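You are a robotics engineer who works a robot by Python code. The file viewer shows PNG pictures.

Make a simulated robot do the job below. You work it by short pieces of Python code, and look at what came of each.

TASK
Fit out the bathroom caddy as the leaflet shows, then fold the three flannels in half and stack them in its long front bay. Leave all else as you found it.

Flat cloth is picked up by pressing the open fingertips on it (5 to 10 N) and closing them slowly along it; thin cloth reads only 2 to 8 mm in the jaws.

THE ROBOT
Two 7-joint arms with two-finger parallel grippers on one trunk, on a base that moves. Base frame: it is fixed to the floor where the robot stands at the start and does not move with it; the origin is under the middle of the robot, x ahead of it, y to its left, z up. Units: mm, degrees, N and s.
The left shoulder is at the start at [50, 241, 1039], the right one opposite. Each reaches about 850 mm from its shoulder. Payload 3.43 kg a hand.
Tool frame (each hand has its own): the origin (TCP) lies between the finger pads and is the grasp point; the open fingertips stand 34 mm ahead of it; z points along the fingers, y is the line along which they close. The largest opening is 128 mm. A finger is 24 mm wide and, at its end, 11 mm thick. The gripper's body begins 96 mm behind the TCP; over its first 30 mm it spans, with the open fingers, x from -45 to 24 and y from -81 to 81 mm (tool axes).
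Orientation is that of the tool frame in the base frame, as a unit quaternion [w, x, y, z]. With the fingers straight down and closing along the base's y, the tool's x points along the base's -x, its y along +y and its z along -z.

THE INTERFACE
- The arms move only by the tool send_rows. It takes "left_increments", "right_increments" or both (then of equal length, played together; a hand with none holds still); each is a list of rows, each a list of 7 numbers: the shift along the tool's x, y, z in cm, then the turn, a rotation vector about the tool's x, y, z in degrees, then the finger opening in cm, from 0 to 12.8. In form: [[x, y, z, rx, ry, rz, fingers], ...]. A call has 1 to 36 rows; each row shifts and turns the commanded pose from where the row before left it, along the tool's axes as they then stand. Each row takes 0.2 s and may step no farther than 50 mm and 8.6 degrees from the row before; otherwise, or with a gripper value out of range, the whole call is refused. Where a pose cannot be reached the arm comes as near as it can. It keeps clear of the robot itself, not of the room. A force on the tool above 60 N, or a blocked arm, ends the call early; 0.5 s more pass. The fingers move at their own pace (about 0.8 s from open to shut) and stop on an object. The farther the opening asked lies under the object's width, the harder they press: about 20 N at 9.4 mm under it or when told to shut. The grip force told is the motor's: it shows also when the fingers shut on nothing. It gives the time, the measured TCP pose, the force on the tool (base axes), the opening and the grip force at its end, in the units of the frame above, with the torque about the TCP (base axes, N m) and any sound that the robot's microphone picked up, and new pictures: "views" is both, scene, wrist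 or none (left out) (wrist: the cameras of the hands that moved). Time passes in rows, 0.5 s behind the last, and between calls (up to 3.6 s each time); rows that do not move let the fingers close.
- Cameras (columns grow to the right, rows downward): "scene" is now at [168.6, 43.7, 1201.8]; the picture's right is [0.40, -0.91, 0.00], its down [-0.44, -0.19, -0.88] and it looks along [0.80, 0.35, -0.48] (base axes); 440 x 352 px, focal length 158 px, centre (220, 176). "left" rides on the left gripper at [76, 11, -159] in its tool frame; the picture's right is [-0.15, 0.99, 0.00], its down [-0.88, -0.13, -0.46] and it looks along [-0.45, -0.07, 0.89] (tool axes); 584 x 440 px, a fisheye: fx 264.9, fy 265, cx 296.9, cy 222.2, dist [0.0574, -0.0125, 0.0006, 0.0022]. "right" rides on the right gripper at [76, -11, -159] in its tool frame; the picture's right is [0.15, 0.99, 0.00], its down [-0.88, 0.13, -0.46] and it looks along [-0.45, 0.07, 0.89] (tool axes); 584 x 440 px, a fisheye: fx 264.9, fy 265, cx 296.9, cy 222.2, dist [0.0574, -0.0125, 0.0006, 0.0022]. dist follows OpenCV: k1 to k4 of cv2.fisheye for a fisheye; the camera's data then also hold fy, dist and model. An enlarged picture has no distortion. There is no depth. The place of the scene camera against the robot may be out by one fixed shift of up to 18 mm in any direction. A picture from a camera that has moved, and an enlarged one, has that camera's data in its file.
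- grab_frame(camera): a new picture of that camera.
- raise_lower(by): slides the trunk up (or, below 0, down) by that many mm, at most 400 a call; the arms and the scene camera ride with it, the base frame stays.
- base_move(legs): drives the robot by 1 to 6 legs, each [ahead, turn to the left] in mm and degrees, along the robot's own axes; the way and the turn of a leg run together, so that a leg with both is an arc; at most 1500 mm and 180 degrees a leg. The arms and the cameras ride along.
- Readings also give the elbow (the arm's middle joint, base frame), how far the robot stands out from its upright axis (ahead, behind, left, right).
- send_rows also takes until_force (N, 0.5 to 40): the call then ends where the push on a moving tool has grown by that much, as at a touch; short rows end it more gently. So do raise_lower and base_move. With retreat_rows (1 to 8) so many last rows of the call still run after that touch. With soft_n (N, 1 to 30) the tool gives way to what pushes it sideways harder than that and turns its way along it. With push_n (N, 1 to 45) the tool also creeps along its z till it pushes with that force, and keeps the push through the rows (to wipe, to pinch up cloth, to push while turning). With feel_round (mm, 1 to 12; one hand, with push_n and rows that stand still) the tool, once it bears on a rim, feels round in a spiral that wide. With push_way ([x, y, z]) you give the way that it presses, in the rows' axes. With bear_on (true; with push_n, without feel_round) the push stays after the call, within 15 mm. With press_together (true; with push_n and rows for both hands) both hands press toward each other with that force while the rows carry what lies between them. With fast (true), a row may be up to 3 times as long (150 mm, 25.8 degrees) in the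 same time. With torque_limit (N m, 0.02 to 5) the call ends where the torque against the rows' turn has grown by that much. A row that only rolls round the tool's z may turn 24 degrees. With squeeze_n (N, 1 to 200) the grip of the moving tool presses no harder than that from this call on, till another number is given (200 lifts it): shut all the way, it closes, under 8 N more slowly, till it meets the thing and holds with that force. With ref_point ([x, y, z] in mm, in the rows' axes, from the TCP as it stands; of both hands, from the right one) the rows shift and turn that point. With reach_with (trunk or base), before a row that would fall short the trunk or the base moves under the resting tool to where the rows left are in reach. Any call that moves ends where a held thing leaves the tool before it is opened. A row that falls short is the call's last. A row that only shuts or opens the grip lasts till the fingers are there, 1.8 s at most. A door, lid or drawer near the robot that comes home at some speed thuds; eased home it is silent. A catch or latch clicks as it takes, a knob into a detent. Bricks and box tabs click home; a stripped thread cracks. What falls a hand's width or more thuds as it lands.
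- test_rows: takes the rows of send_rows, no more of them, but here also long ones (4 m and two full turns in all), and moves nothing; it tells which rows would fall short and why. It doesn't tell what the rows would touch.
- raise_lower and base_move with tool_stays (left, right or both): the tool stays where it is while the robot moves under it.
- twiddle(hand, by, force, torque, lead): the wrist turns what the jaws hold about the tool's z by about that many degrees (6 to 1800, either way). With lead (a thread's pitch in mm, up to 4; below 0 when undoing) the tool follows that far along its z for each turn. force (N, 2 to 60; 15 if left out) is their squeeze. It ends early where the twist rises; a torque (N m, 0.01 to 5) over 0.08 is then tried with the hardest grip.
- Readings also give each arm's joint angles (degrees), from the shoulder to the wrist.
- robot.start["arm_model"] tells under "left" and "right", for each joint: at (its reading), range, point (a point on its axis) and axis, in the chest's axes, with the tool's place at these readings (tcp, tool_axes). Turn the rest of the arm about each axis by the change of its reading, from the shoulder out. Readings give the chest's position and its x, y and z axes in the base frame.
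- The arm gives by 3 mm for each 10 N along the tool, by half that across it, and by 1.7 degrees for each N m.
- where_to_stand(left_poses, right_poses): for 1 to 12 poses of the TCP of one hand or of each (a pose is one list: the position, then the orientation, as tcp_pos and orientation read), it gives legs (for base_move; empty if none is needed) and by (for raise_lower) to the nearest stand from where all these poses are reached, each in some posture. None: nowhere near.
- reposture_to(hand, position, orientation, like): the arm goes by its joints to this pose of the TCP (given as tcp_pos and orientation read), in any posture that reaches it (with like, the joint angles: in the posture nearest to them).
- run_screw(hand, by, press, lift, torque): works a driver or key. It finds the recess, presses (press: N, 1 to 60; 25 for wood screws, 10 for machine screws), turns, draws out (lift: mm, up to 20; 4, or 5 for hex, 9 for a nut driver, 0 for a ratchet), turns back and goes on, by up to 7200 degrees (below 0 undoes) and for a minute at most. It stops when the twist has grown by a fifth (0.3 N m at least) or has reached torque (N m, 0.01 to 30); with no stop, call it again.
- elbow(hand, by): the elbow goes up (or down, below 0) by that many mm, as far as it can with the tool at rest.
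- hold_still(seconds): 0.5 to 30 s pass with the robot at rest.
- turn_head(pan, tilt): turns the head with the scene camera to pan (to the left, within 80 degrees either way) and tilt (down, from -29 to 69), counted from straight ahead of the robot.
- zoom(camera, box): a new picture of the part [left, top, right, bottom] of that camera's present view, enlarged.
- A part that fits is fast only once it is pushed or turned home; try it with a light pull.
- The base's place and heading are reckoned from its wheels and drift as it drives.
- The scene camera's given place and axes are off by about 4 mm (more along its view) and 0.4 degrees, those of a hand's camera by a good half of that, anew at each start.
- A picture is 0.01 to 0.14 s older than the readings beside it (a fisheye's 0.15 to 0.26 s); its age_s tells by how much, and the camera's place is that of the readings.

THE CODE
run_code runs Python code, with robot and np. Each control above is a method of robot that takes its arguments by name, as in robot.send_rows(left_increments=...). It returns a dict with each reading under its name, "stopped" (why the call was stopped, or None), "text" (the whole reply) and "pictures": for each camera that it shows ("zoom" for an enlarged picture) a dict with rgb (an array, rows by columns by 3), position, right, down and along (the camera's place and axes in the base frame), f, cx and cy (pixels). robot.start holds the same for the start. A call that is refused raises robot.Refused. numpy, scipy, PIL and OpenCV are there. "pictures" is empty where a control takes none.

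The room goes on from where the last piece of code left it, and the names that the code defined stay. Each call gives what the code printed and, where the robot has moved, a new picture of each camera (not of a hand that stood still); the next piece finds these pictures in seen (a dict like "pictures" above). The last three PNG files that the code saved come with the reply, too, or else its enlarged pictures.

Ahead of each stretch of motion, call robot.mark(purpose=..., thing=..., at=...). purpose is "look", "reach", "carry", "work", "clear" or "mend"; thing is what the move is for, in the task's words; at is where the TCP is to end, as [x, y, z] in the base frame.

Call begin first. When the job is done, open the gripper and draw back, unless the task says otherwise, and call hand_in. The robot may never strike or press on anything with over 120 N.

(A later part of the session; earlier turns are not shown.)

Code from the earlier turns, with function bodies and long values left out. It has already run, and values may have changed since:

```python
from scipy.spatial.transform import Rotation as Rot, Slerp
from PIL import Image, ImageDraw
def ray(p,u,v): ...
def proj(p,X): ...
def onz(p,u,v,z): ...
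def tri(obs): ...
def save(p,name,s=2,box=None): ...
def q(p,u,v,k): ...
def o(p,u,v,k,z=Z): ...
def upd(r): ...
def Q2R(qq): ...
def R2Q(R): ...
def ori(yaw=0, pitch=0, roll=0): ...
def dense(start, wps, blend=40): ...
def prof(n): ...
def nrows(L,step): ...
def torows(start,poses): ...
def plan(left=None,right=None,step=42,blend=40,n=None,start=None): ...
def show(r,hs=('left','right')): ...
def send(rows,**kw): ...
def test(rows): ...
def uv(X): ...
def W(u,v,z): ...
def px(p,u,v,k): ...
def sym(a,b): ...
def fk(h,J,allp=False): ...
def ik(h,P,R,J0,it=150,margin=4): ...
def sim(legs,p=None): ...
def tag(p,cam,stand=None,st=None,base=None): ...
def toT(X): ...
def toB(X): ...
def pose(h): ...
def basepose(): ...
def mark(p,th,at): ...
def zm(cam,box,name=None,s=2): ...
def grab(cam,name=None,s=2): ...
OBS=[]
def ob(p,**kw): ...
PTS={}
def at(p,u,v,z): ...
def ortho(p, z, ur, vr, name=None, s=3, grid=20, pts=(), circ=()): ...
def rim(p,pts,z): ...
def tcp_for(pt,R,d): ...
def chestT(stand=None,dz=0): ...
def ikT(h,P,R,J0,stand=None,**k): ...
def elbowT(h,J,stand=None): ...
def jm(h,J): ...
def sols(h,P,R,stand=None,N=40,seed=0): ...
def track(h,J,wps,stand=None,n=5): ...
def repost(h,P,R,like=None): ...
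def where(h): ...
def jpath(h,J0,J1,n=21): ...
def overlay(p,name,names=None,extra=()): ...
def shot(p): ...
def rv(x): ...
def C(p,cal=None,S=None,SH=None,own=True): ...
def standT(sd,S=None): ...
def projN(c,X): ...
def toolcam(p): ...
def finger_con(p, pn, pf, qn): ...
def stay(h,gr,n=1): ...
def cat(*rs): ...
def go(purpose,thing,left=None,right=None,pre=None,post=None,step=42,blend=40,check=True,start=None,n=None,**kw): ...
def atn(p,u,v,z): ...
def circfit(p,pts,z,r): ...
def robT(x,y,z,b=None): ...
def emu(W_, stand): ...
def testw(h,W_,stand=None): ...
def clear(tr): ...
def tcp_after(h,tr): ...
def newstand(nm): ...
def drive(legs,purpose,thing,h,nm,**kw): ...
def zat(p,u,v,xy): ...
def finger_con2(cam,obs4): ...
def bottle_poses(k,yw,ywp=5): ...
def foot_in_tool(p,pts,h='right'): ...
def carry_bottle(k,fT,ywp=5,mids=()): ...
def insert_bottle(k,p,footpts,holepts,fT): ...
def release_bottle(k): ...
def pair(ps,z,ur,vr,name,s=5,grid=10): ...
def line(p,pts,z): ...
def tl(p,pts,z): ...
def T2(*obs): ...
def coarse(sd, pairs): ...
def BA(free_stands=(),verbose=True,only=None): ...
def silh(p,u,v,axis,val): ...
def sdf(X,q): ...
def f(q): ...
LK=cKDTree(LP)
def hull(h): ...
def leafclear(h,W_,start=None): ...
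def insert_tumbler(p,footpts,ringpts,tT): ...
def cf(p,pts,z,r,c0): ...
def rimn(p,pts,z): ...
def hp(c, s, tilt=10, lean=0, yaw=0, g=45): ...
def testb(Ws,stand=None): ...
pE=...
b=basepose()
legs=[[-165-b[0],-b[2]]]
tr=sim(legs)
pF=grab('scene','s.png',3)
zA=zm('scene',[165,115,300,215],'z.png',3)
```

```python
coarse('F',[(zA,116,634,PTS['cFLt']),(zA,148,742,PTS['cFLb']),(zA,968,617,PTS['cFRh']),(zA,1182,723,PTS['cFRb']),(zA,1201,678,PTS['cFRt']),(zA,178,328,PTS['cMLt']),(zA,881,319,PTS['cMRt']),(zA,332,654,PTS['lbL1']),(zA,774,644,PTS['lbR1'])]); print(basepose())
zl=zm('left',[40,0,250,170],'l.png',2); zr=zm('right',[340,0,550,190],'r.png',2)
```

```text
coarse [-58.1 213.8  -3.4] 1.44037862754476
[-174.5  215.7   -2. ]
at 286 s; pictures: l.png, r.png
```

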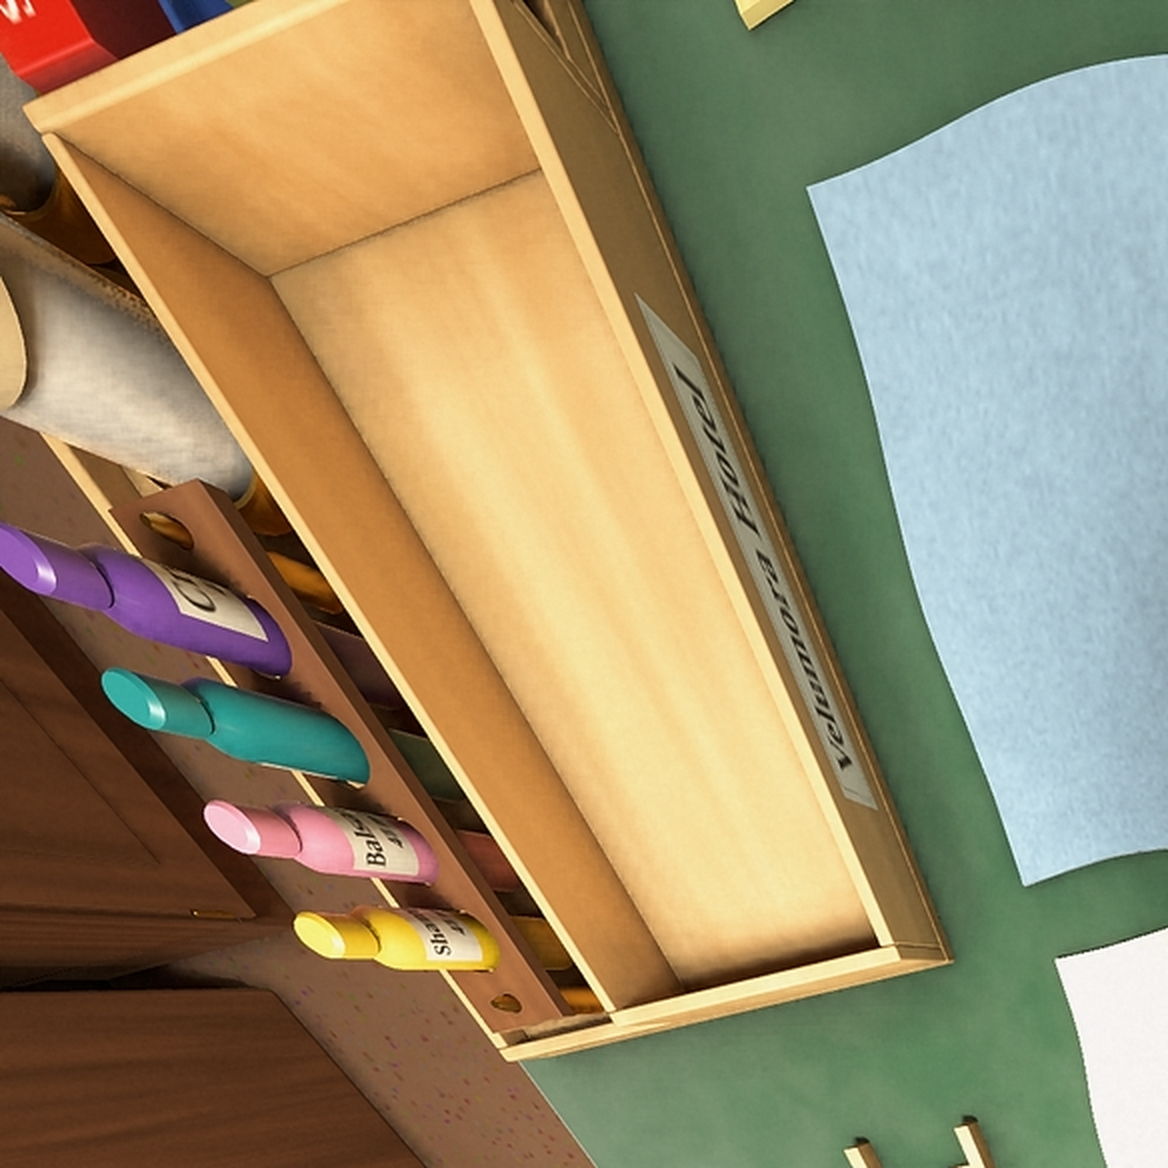

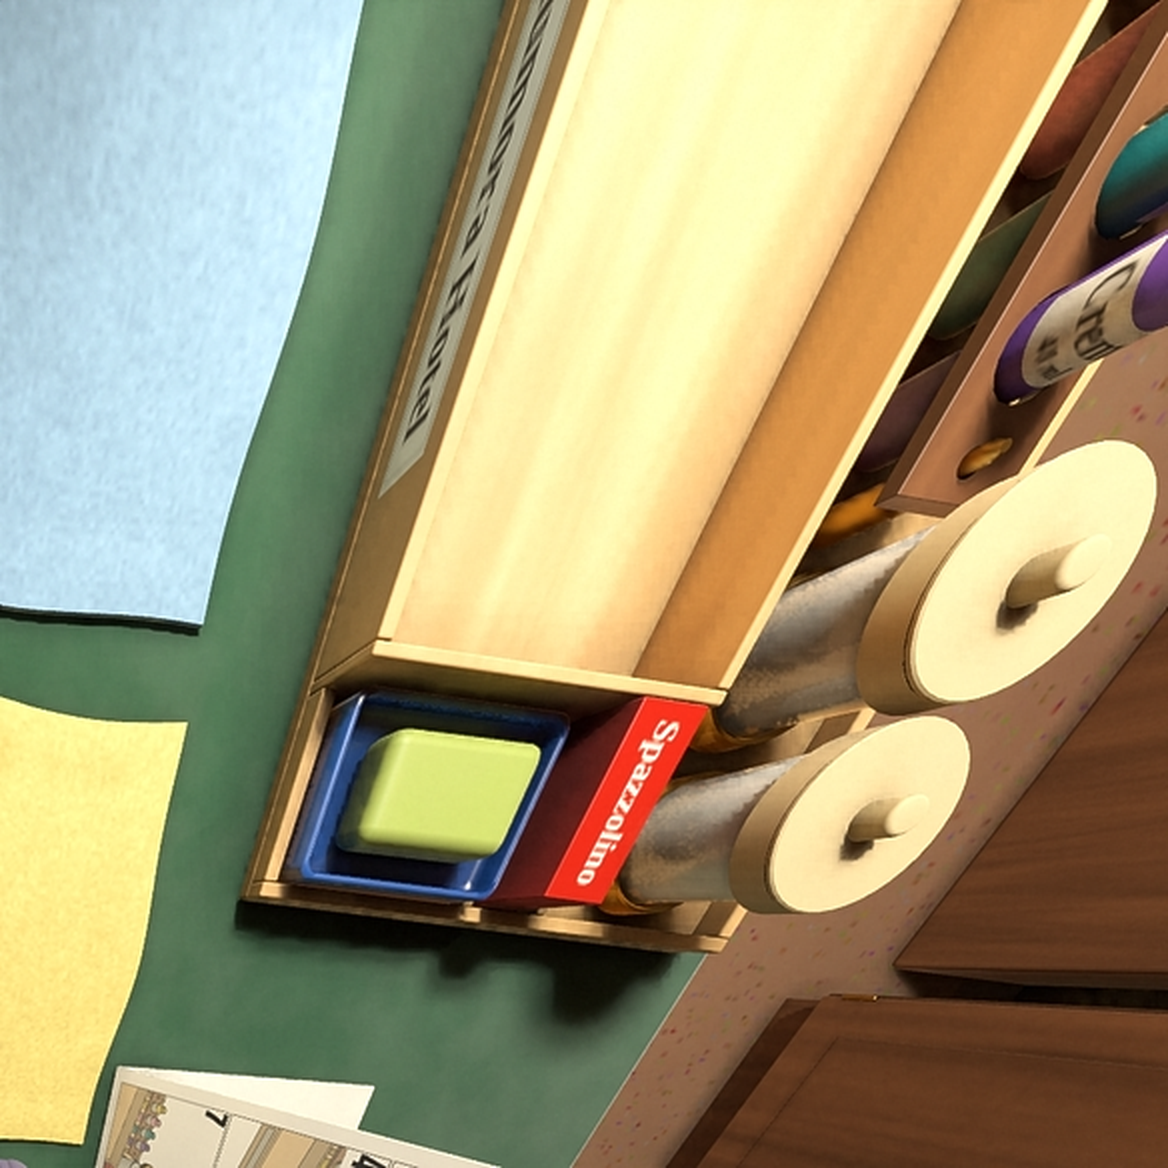

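```python
ob(zA,cFLt=(116,634),cFLb=(148,742),cFRh=(968,617),cFRb=(1182,723),cFRt=(1201,678),cMLt=(178,328),cMRt=(881,319),lbL1=(332,654),lbR1=(774,644),lbL2=(339,703),lbR2=(768,694),bRL=(206,866),bRR=(905,863),wRR=(86,879),yRL=(1013,851),fRR=(851,417))
ob(zl,cFLt=(899,961),cFLb=(951,962),cMRt=(22,107),lbR1=(636,293),lbL2=(877,810),lbL1=(845,799),bRR=(806,187),bRL=(1024,886),wRR=(1056,958),yRL=(749,29),cRLt=(507,1061),fRR=(270,277))
ob(zr,cFRh=(372,655),cFRb=(243,899),cFRt=(251,894),cMRt=(723,702),lbR2=(379,497),bRR=(202,626),yRL=(188,722),cRRt=(720,951),lfoot=(376,1086))
BA(['B','R0','R','F'],only=['cFLt','cFRh','cMLt','cMRt','bRL','bRR','wRR','yRL','fRR']); print(basepose())
```

```text
cal {'scene': array([ 2.09,  0.93, -2.45,  0.15,  0.32, -0.44, -0.42,  1.93, -6.77]), 'left': array([-2.61,  0.63,  2.4 ,  0.21,  0.05, -0.14]), 'right': array([-0.89,  0.7 , -0.55, -0.05,  0.03,  0.15])}
shots [('lF', array([ 0.34, -0.04, -0.41, -0.05,  0.01,  0.06])), ('rF', array([ 0.01,  0.15, -0.24, -0.03,  0.01, -0.03])), ('sF', array([-2.2 , -0.71, -0.07,  0.01,  0.08, -0.01]))]
rms 1.05 bad [('cFLb', 'left', array([3.2, 0.8])), ('b2', 'scene', array([-3.4, -0. ])), ('cFLb', 'left', array([ 4.2, -0.1])), ('cFRb', 'right', array([-6.2, -0.5])), ('cFRt', 'right', array([13.7,  1. ]))]
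bRL [298.3 313.7 805.9]; bRR [295.3  64.8 803.8]; cFLt [359.3 343.2 862. ]; cFRh [359.8  40.8 861.9]; cMLt [535.9 343.3 861.9]; cMRt [536.6  41.3 862.3]; fRR [530.5  46.8 812. ]; wRR [291.8 353.8 809.4]; yRL [299.3  25.9 801.6]
[-170.4  214.6   -1.9]
at 286 s; pictures: none, as the robot has not moved
```

```python
OBS[:]=[o for o in OBS if not (o[0] is zr and o[1] in('cFRt','cFRb'))]
BA(['B','R0','R','F'],only=['cFLt','cFRh','cMLt','cMRt','bRL','bRR','wRR','yRL','fRR']); print(basepose())
pl=grab('left'); pr=grab('right')
zF=zm('scene',[150,170,300,300],'z.png',3)
ortho(pF,803.5,(0,560),(-260,660),'o.png',s=1.5,grid=50)
ortho(pr,803.5,(20,330),(-250,60),'o2.png',s=3,grid=20)
```

```text
cal {'scene': array([ 2.09,  0.91, -2.48,  0.15,  0.32, -0.45, -0.39,  1.88, -6.81]), 'left': array([-2.59,  0.62,  2.4 ,  0.21,  0.05, -0.15]), 'right': array([-0.92,  0.66, -0.47, -0.06,  0.03,  0.14])}
shots [('lF', array([ 0.36, -0.07, -0.41, -0.05,  0.  ,  0.07])), ('rF', array([-0.02,  0.18, -0.32, -0.02, -0.  , -0.04])), ('sF', array([-2.17, -0.73, -0.04,  0.01,  0.08, -0.01]))]
rms 0.81 bad [('cFLb', 'left', array([3.2, 0.8])), ('b2', 'scene', array([-3.4, -0.1])), ('cFLb', 'left', array([ 4.2, -0.2]))]
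bRL [298.3 313.7 805.9]; bRR [295.2  64.8 803.8]; cFLt [359.3 343.2 861.9]; cFRh [359.8  40.8 861.9]; cMLt [535.9 343.3 861.9]; cMRt [536.6  41.2 862.3]; fRR [530.5  46.7 812. ]; wRR [291.8 353.8 809.3]; yRL [299.2  25.9 801.6]
[-170.4  214.7   -1.9]
at 286 s; pictures: z.png, o.png, o2.png
```

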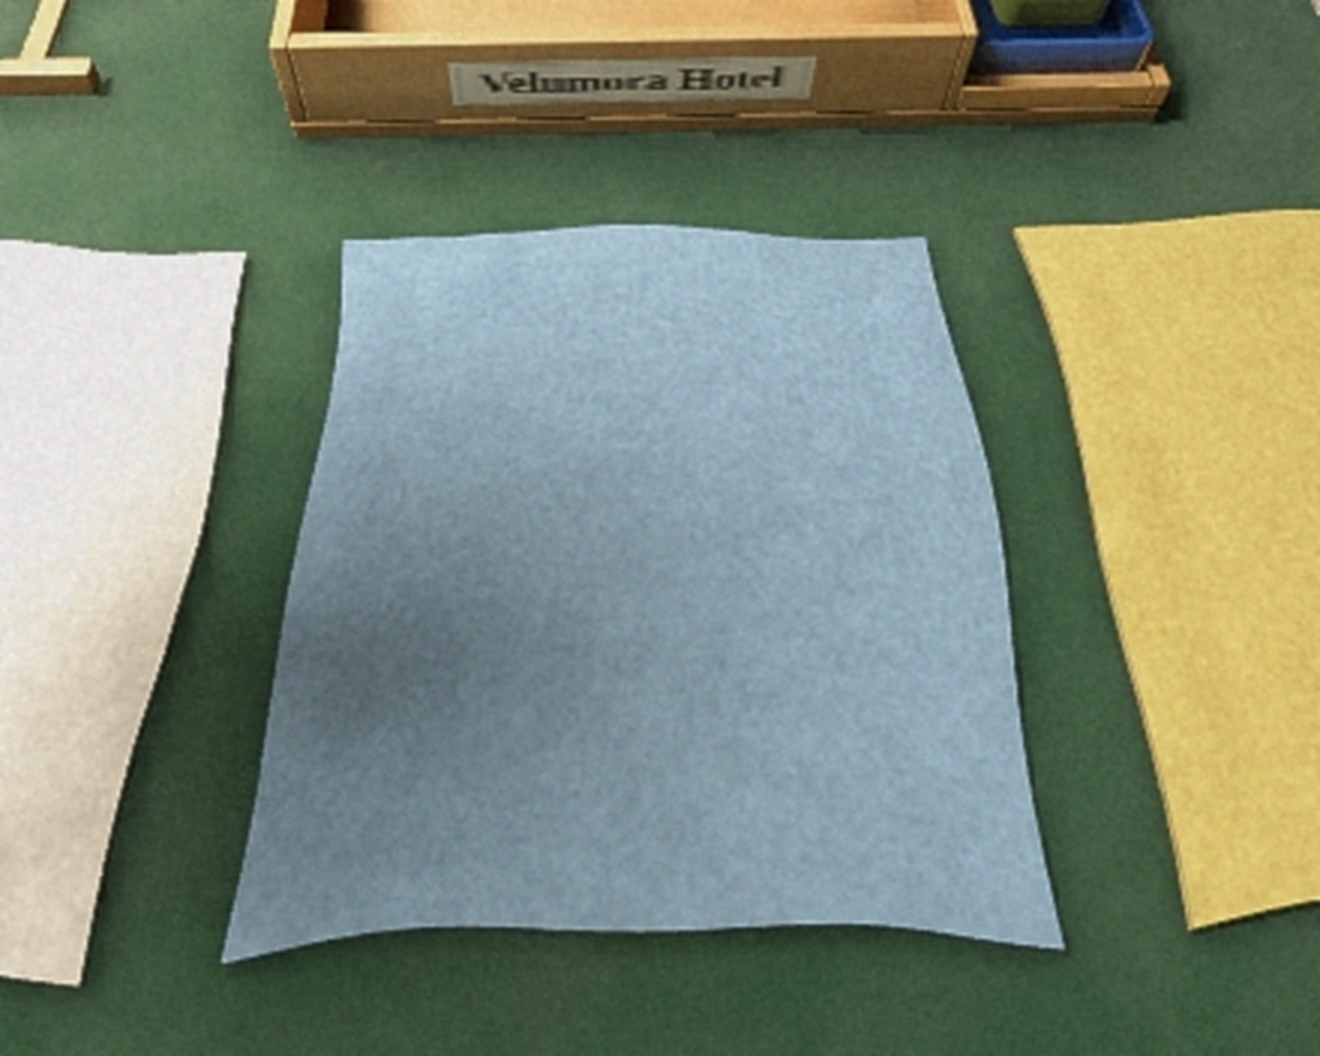

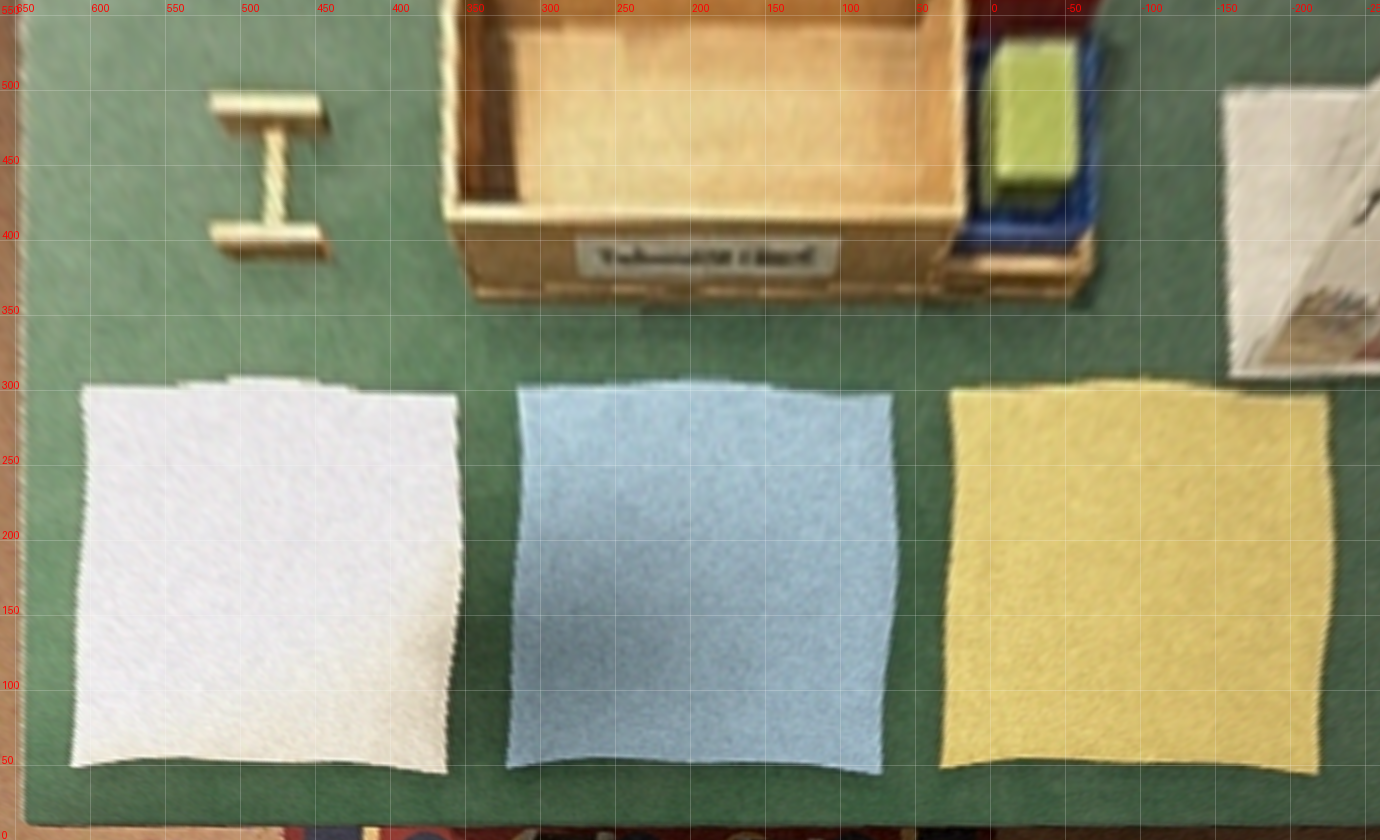

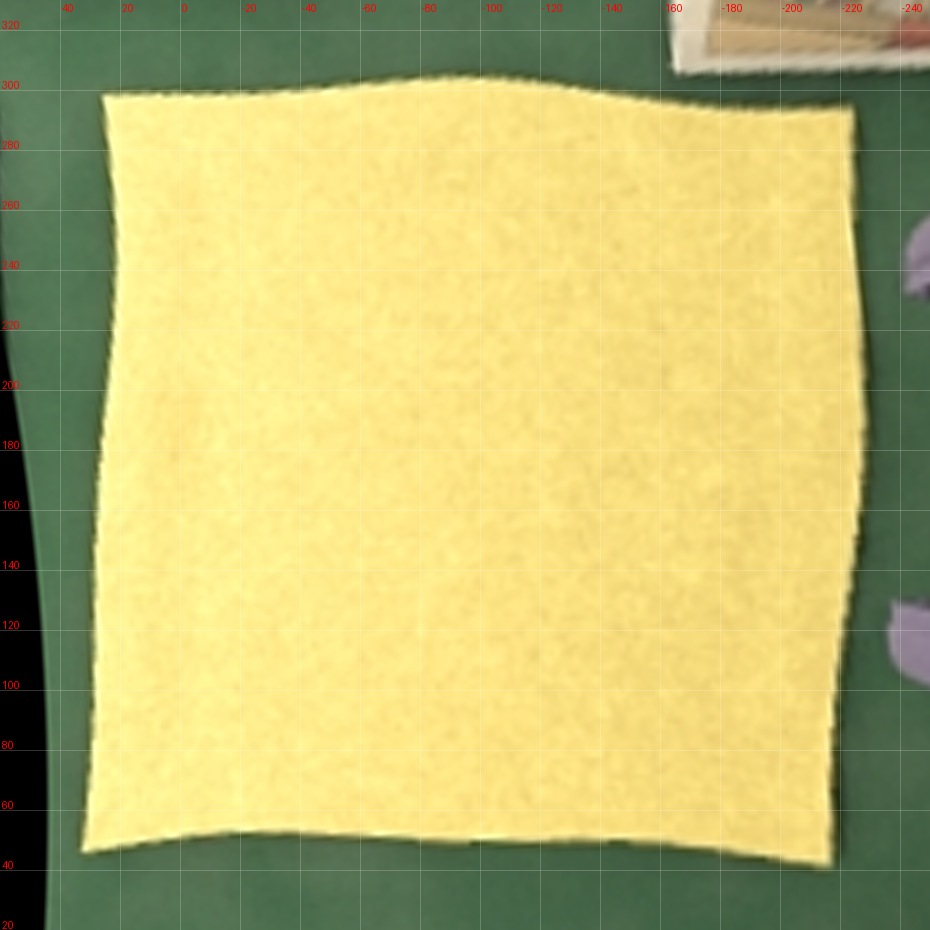

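```python
c=C(pE); 
# pose of the left hand as it stood at E2: same against the robot as now
bE=np.array([373.9,1015.6,-179.9]); bn=basepose(); Rz=Rot.from_euler('z',bE[2]-bn[2],degrees=True)
p,R=pose('left'); pe=Rz.apply(p-[bn[0],bn[1],0])+[bE[0],bE[1],0]; Re=Rz*R
im=Image.fromarray(np.asarray(pE['rgb']).astype(np.uint8)).resize((440*8,352*8),Image.BICUBIC); d=ImageDraw.Draw(im)
P=Re.apply(hull('left'))+pe; uv=(projN(c,P)+.5)*8
for (x,y),q in zip(uv,hull('left')): d.ellipse([x-4,y-4,x+4,y+4],fill=(255,0,0)); d.text((x+5,y),str(q.astype(int).tolist()),fill=(255,255,0))
im.crop((2100,300,3520,1700)).save('o.png')
```

```text
at 286 s; pictures: o.png
```

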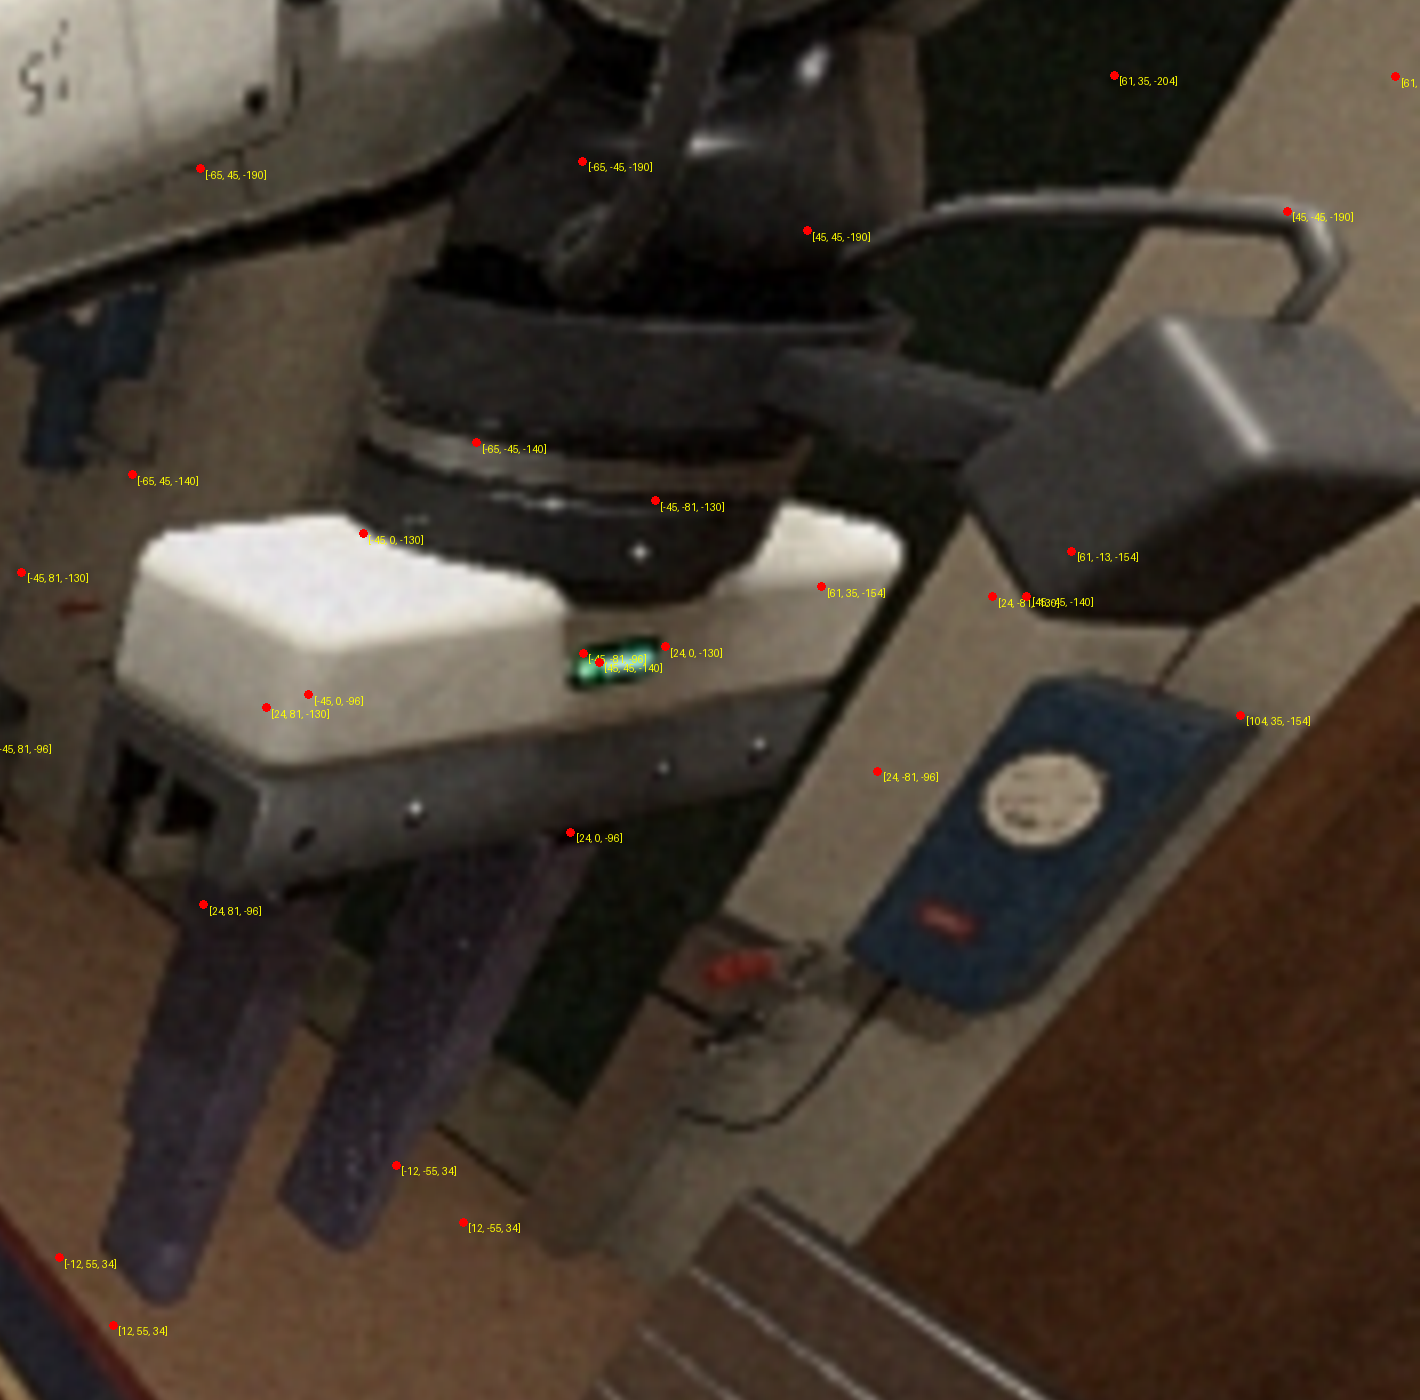

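```python
S_,T_=92,7
def both(purpose,thing,Ws,**kw):
    return go(purpose,thing,left=[w[0] for w in Ws],right=[w[1] for w in Ws],**kw)
def gap(rowsL,rowsR):
    # least distance between the two hands' hulls along the planned rows
    from scipy.spatial import cKDTree
    out=1e9; st={h:pose(h) for h in('left','right')}
    for a,b in zip(rowsL,rowsR):
        for h,rw in(('left',a),('right',b)):
            p,R=st[h]; st[h]=(p+R.apply(np.array(rw[:3])*10),R*Rot.from_rotvec(rw[3:6],degrees=True))
        A=st['left'][1].apply(hull('left'))+st['left'][0]; B=st['right'][1].apply(hull('right'))+st['right'][0]
        out=min(out,A[:,1].min()-B[:,1].max())
    return out
Ws=[hp([174,190,900],S_+12,T_,0,-1.5,46),hp([174,190,816],S_,T_,0,-1.5,46)]
rows=plan(left=[w[0] for w in Ws],right=[w[1] for w in Ws]); print(len(rows['left_increments']),gap(rows['left_increments'],rows['right_increments']))
r=both('reach','blue flannel',Ws,views='both')
pl=grab('left'); pr=grab('right'); pF=grab('scene','s.png',3)
ortho(pl,803.5,(20,330),(170,350),'o.png',s=3,grid=20); ortho(pr,803.5,(20,330),(30,210),'o2.png',s=3,grid=20)
```

```text
11 22.10877062306747
stopped: None t 288.6 base [311.8, 36.1, 17.9] chest [315.1, 38.0, 1141.3]
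left tcp [613.9, 221.0, 849.4] q [0.034, 0.808, -0.586, 0.05] F [1.0, 1.2, 0.3] Tq [-0.19, 0.34, 0.26] w 45.6 0.1 J [86.3, 36.1, -97.9, 123.8, -98.2, 76.4, -1.3] el [487.0, 522.0, 1121.0]
right tcp [673.5, 38.1, 849.4] q [-0.048, 0.585, 0.809, 0.034] F [-0.6, -1.5, 2.0] Tq [0.43, 0.0, 0.14] w 44.6 0.1 J [96.2, 39.7, -108.8, 125.5, -94.0, 68.5, -5.0] el [731.0, -274.0, 1162.0]
  * left joints allow a turn about the tool's z of [170.0, -170.0]
  * right joints allow a turn about the tool's z of [180.0, -160.0]
left T [177.  286.3 849.4] yaw 88.3 pitch -6.9 ytilt -0.2 F [1.3 0.8 0.3]
right T [171.1  94.1 849.4] yaw -91.5 pitch -6.7 ytilt -0.1 F [-1.1 -1.2  2. ]
at 289 s; pictures: scene, right, left, s.png, o.png, o2.png
```

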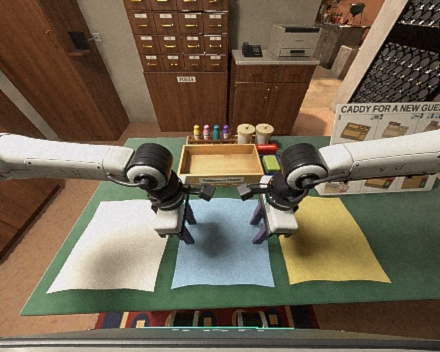

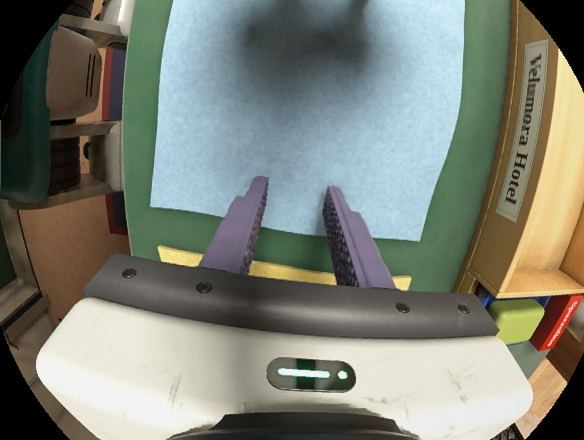

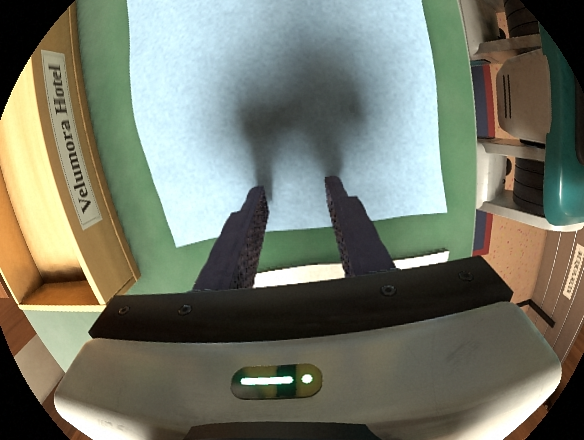

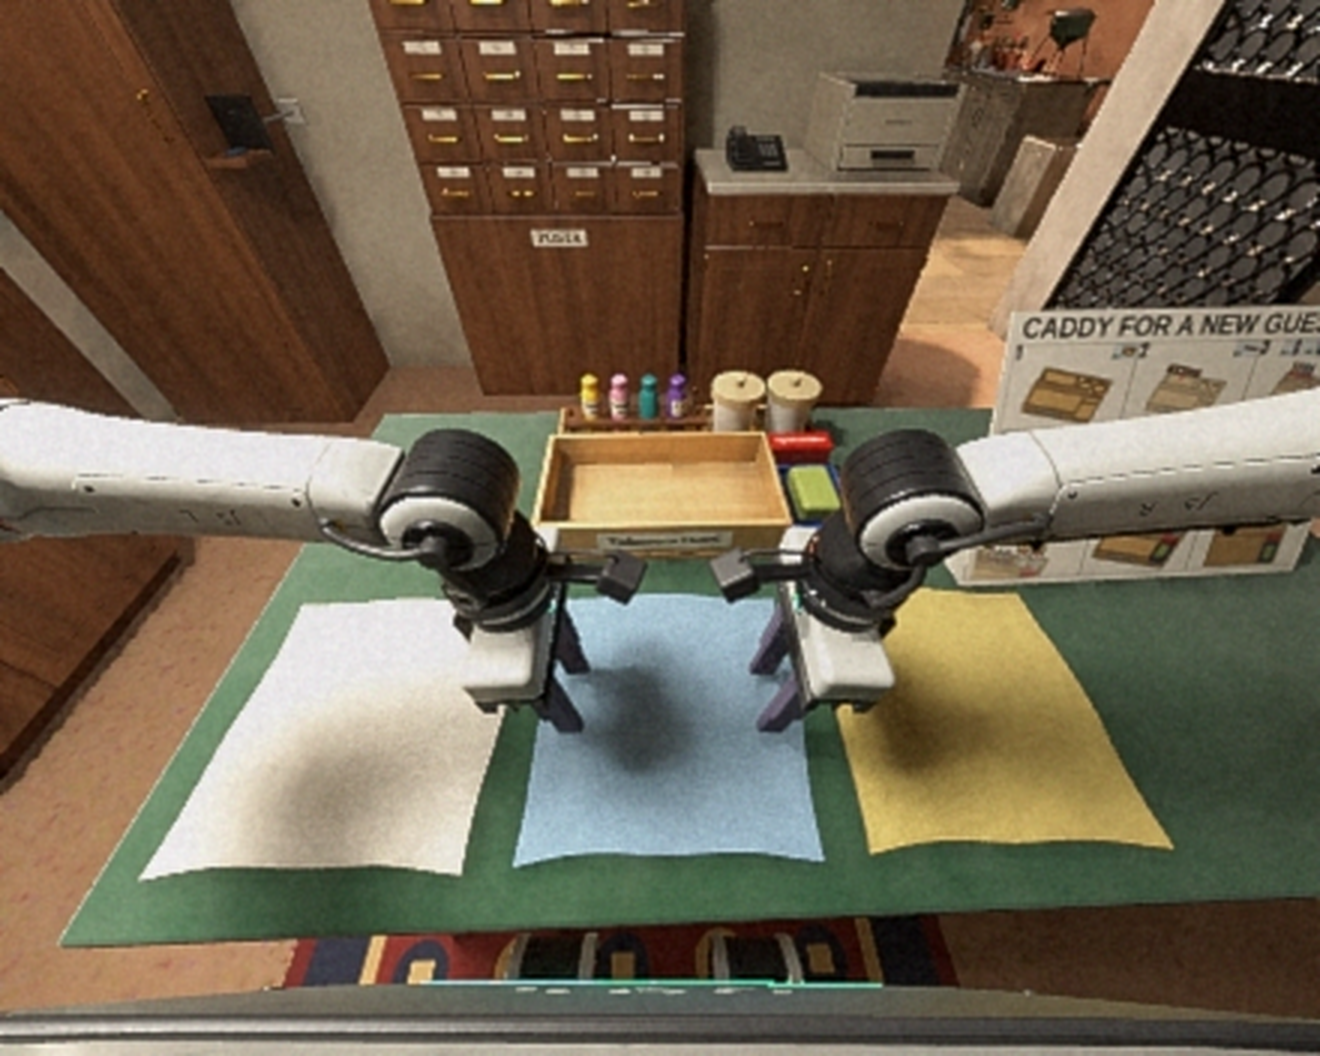

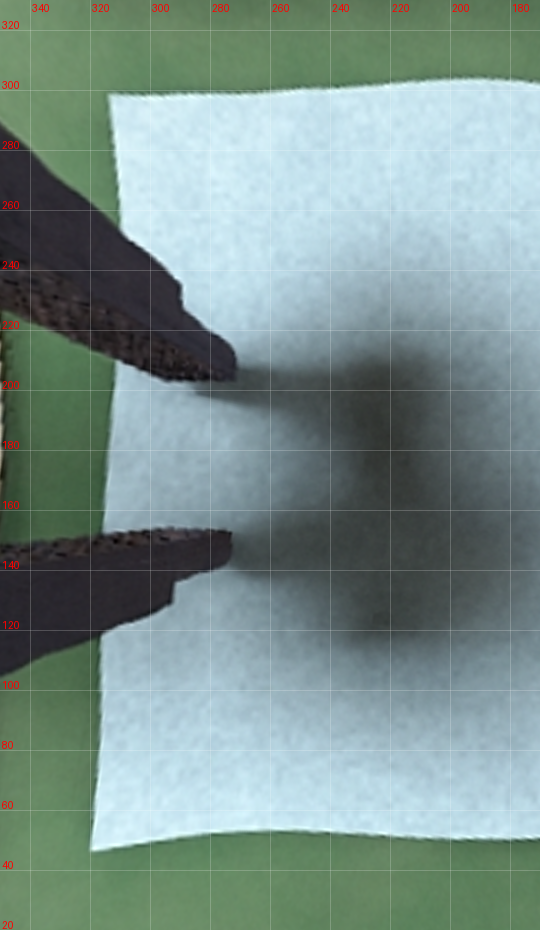

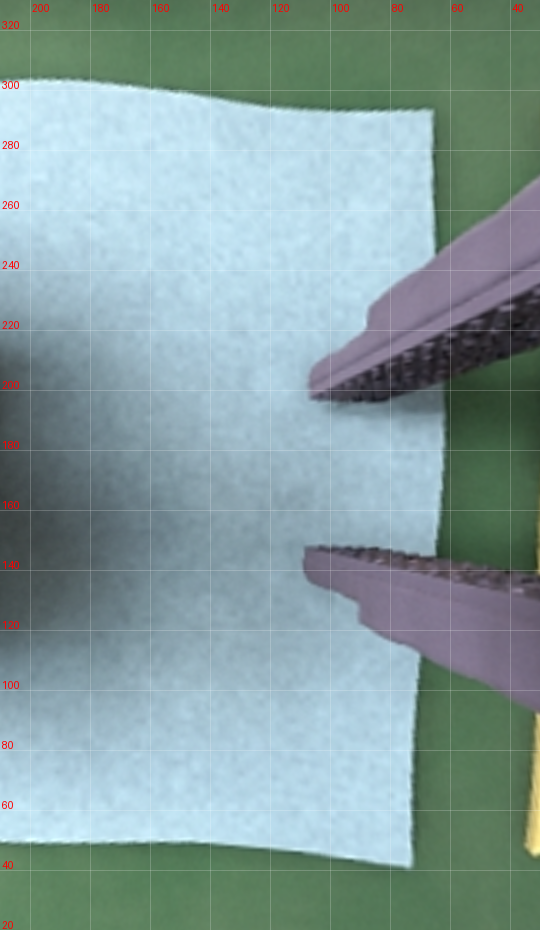

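```python
def tips():
    return {h:pose(h)[0]+pose(h)[1].apply([0,0,34]) for h in('left','right')}
def pinch(thing,c,yaw,g0=46,N=7):
    W=hp([c[0],c[1],807.5],S_,T_,0,yaw,g0)
    both('reach',thing,[W],n=2,views='none')
    way=[float(x) for x in W[0][1].inv().apply([0,0,-1])]
    seq=[g0]*5+list(range(g0-6,8,-6))+[0,0]
    rows={h+'_increments':[[0,0,0,0,0,0,g/10] for g in seq] for h in('left','right')}
    mark('work',thing,W[0][0]); r=send(rows,push_n=N,push_way=way,views='both'); print(tips()); return r
r=pinch('blue flannel',(171.5,190),-1.8)
print(r['text'][:1500])
z1=zm('scene',[160,185,290,295],'z.png',3)
```

```text
stopped: None t 289.5 base [311.8, 36.1, 17.9] chest [315.1, 37.9, 1141.3]
left tcp [611.4, 219.0, 841.7] q [0.038, 0.808, -0.586, 0.048] F [1.0, -0.1, 0.3] Tq [0.24, 0.39, 0.13] w 45.6 0.0 J [85.3, 35.9, -98.5, 123.6, -99.0, 75.8, -1.2] el [487.0, 521.0, 1117.0]
right tcp [671.6, 37.0, 841.9] q [-0.051, 0.585, 0.808, 0.036] F [0.1, 0.2, 1.3] Tq [0.09, -0.01, -0.03] w 44.6 0.1 J [95.2, 40.1, -109.3, 125.8, -95.5, 67.5, -4.8] el [730.0, -276.0, 1157.0]
  * left joints allow a turn about the tool's z of [170.0, -170.0]
  * right joints allow a turn about the tool's z of [180.0, -160.0]
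left T [174.  285.3 841.7] yaw 88.3 pitch -7.0 ytilt 0.3 F [ 0.9 -0.4  0.3]
right T [168.9  93.7 841.9] yaw -91.6 pitch -7.2 ytilt -0.1 F [0.2 0.2 1.3]
stopped: None t 293.4 base [311.8, 36.1, 17.9] chest [314.3, 37.7, 1141.3]
left tcp [612.1, 219.2, 838.3] q [0.038, 0.808, -0.586, 0.049] F [-0.6, 1.7, 9.1] Tq [0.04, 0.2, 0.18] w 4.7 20.5 J [84.7, 35.9, -98.6, 123.3, -99.6, 75.5, -1.5] el [487.0, 521.0, 1114.0]
right tcp [670.6, 37.2, 838.3] q [-0.05, 0.585, 0.809, 0.038] F [-0.9, -0.7, 6.3] Tq [0.08, 0.1, -0.12] w 4.7 19.9 J [94.6, 39.9, -109.6, 125.8, -96.6, 67.3, -4.3] el [731.0, -275.0, 1155.0]
  * left_mean force [-0.02, 0.41, 6.03]
  * right_mean force [-0.47, -0.06, 5.74]
  * left joints allow a turn about the tool's z of [170.0, -190.0]
  * right joints allow a turn about the tool's z of [180.0, -160.0]
{'left': array([174.4, 281.1, 804.6]), 'right': array([168.3,  98.5, 804.6])}
clock: 293.4
left_tcp_pos: [612.1, 219.2, 838.3]
left_orientation: [0.038, 0.808, -0.586, 0.049]
left_force: [-0.6, 1.7, 9.1]
left_mean force: [-0.02, 0.41, 6.03]
left_ft_torque: [0.04, 0.2, 0.18]
left_grip_width: 4.7
left_finger_force: 20.5
left_joint angles: [84.7, 35.9, -98.6, 123.3, -99.6, 75.5, -1.5]
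left_elbow: [487.0, 521.0, 1114.0]
right_tcp_pos: [670.6, 37.2, 838.3]
right_orientation: [-0.05, 0.585, 0.809, 0.038]
right_force: [-0.9, -0.7, 6.3]
right_mean force: [-0.47, -0.06, 5.74]
right_ft_torque: [0.08, 0.1, -0.12]
right_grip_width: 4.7
right_finger_force: 19.9
right_joint angles: [94.6, 39.9, -109.6, 125.8, -96.6, 67.3, -4.3]
right_elbow: [731.0, -275.0, 1155.0]
left joints allow a turn about the tool's z of: [170.0, -190.0]
right joints allow a turn about the tool's z of: [180.0, -160.0]
trunk travel left (down, up): [-312.0, 89.0]
robot x, y, heading: [311.8, 36.1, 17.9]
stands out: [400.0, 280.0, 470.0, 490.0]
chest position: [314.3, 37.7, 1141.3]
chest axes: [[0.952, 0.3062, 0.001], [-0.3062, 0.952, 0.0], [-0.0009, -0.0003, 1.0]]
head pan, tilt: [0.0, 47.9]
at 293 s; pictures: scene, right, left, z.png
```

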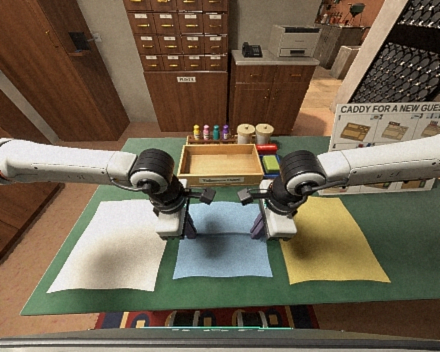

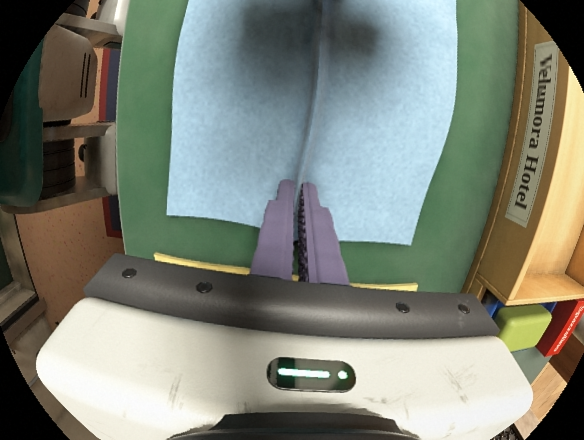

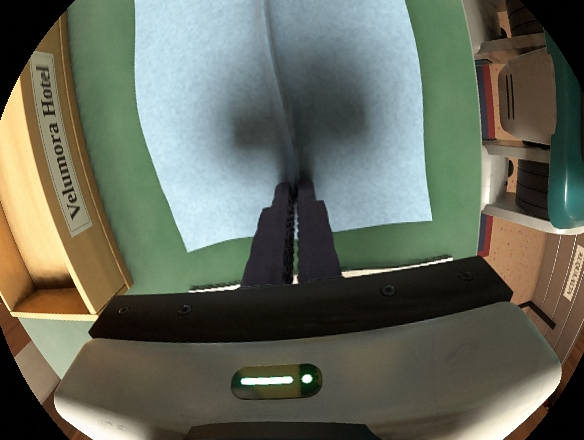

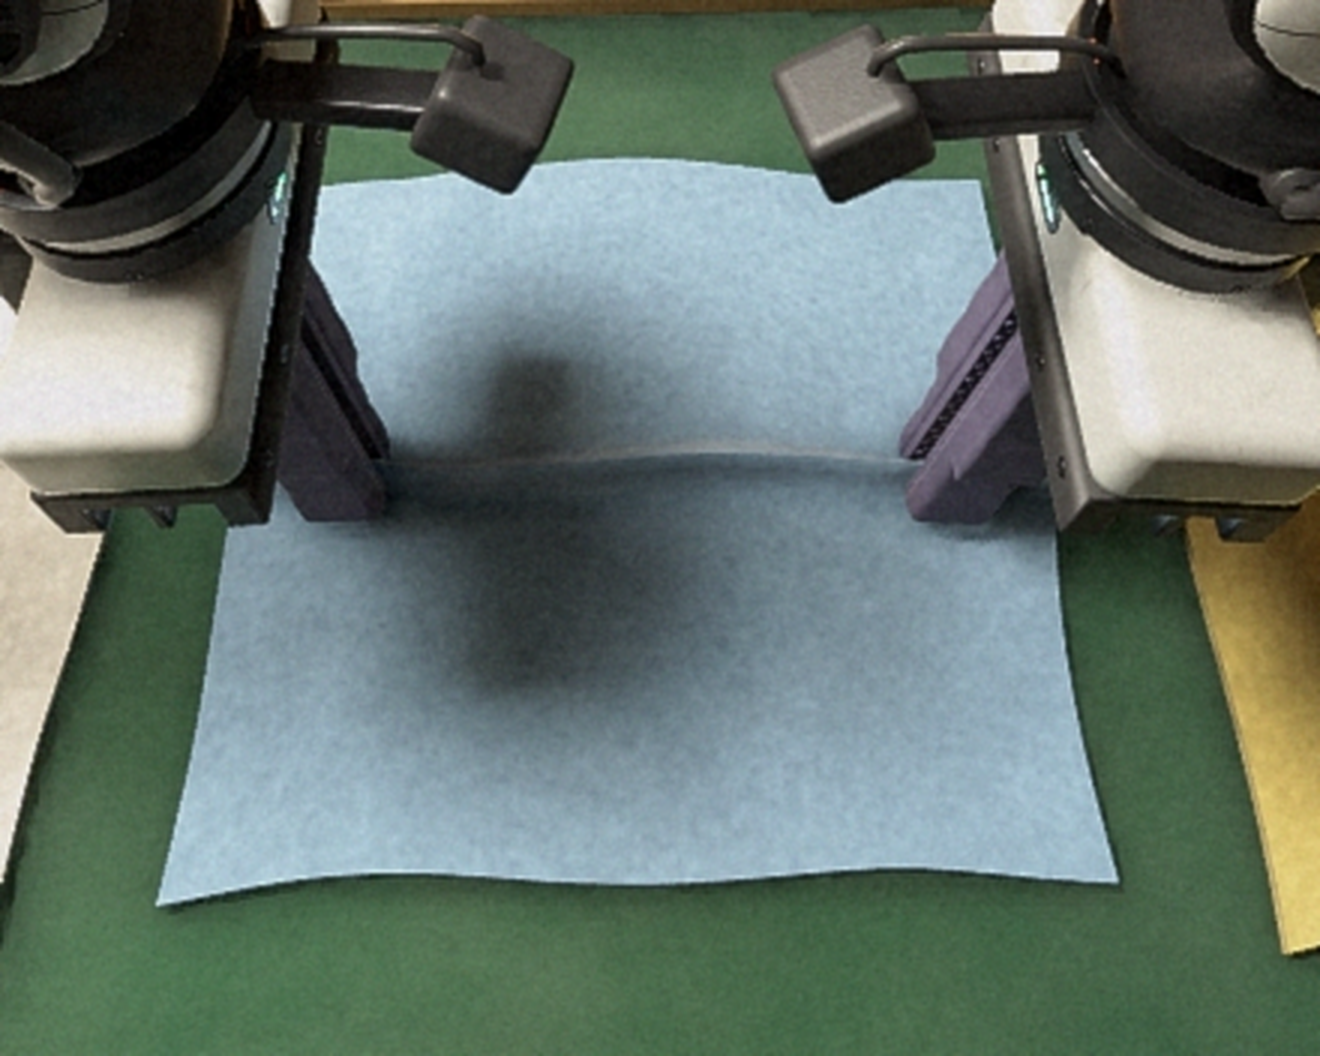

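```python
pl=grab('left'); pr=grab('right')
a=ortho(pl,803.5,(20,330),(190,350),'o.png',s=3,grid=20); b=ortho(pr,803.5,(20,330),(30,190),'o2.png',s=3,grid=20)
def side(fs,name):
    ims=[Image.open(f) for f in fs]; W=sum(i.width for i in ims); H=max(i.height for i in ims); o=Image.new('RGB',(W,H)); x=0
    for i in ims: o.paste(i,(x,0)); x+=i.width
    o.save(name)
side(['o.png','o2.png'],'o3.png')
import os; os.remove('o.png'); os.remove('o2.png')
```

```text
at 293 s; pictures: o3.png
```

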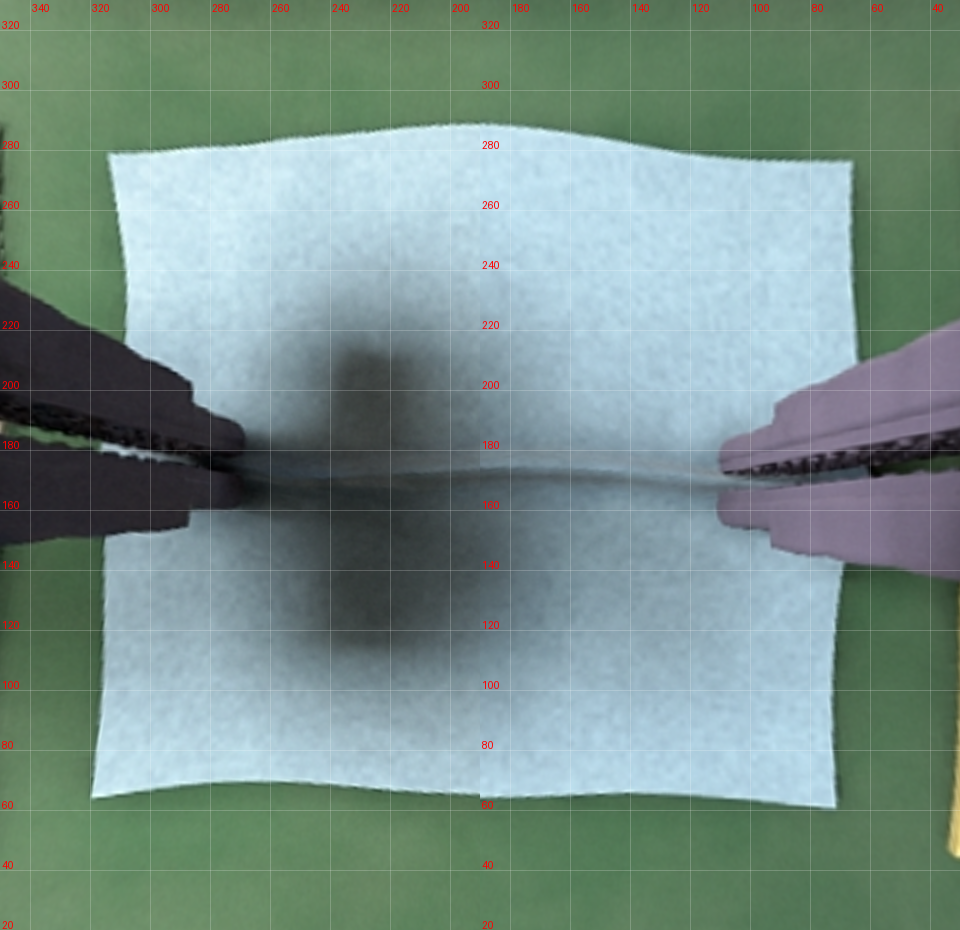

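```python
Ws=[hp([171.5,190,935],S_,T_,0,-1.8,0),hp([260,191,995],S_,T_,5,0,0)]
r=both('carry','blue flannel',Ws,step=28,views='both')
z1=zm('scene',[140,100,310,270],'z.png',3)
pl=grab('left','l.png',2)
```

```text
stopped: None t 296.0 base [311.8, 36.1, 17.9] chest [315.1, 38.0, 1140.8]
left tcp [688.9, 249.5, 1025.7] q [0.001, 0.814, -0.576, 0.076] F [1.2, -2.3, -1.2] Tq [-0.1, 0.11, 0.06] w 4.7 19.9 J [103.0, 33.9, -83.3, 108.3, -78.5, 91.6, -12.4] el [489.0, 512.0, 1203.0]
right tcp [755.2, 67.8, 1026.0] q [-0.028, 0.574, 0.815, 0.07] F [-0.8, 0.4, -1.0] Tq [0.38, -0.03, -0.2] w 4.7 20.5 J [111.2, 37.1, -93.7, 107.5, -72.8, 85.2, -21.4] el [719.0, -265.0, 1234.0]
  * left joints allow a turn about the tool's z of [160.0, -190.0]
  * right joints allow a turn about the tool's z of [220.0, -150.0]
left T [ 257.2  287.7 1025.7] yaw 89.9 pitch -7.2 ytilt -4.9 F [ 0.3 -2.6 -1.2]
right T [ 258.    94.3 1026. ] yaw -90.4 pitch -7.3 ytilt 4.7 F [-0.6  0.6 -1. ]
at 297 s; pictures: scene, right, left, z.png, l.png
```

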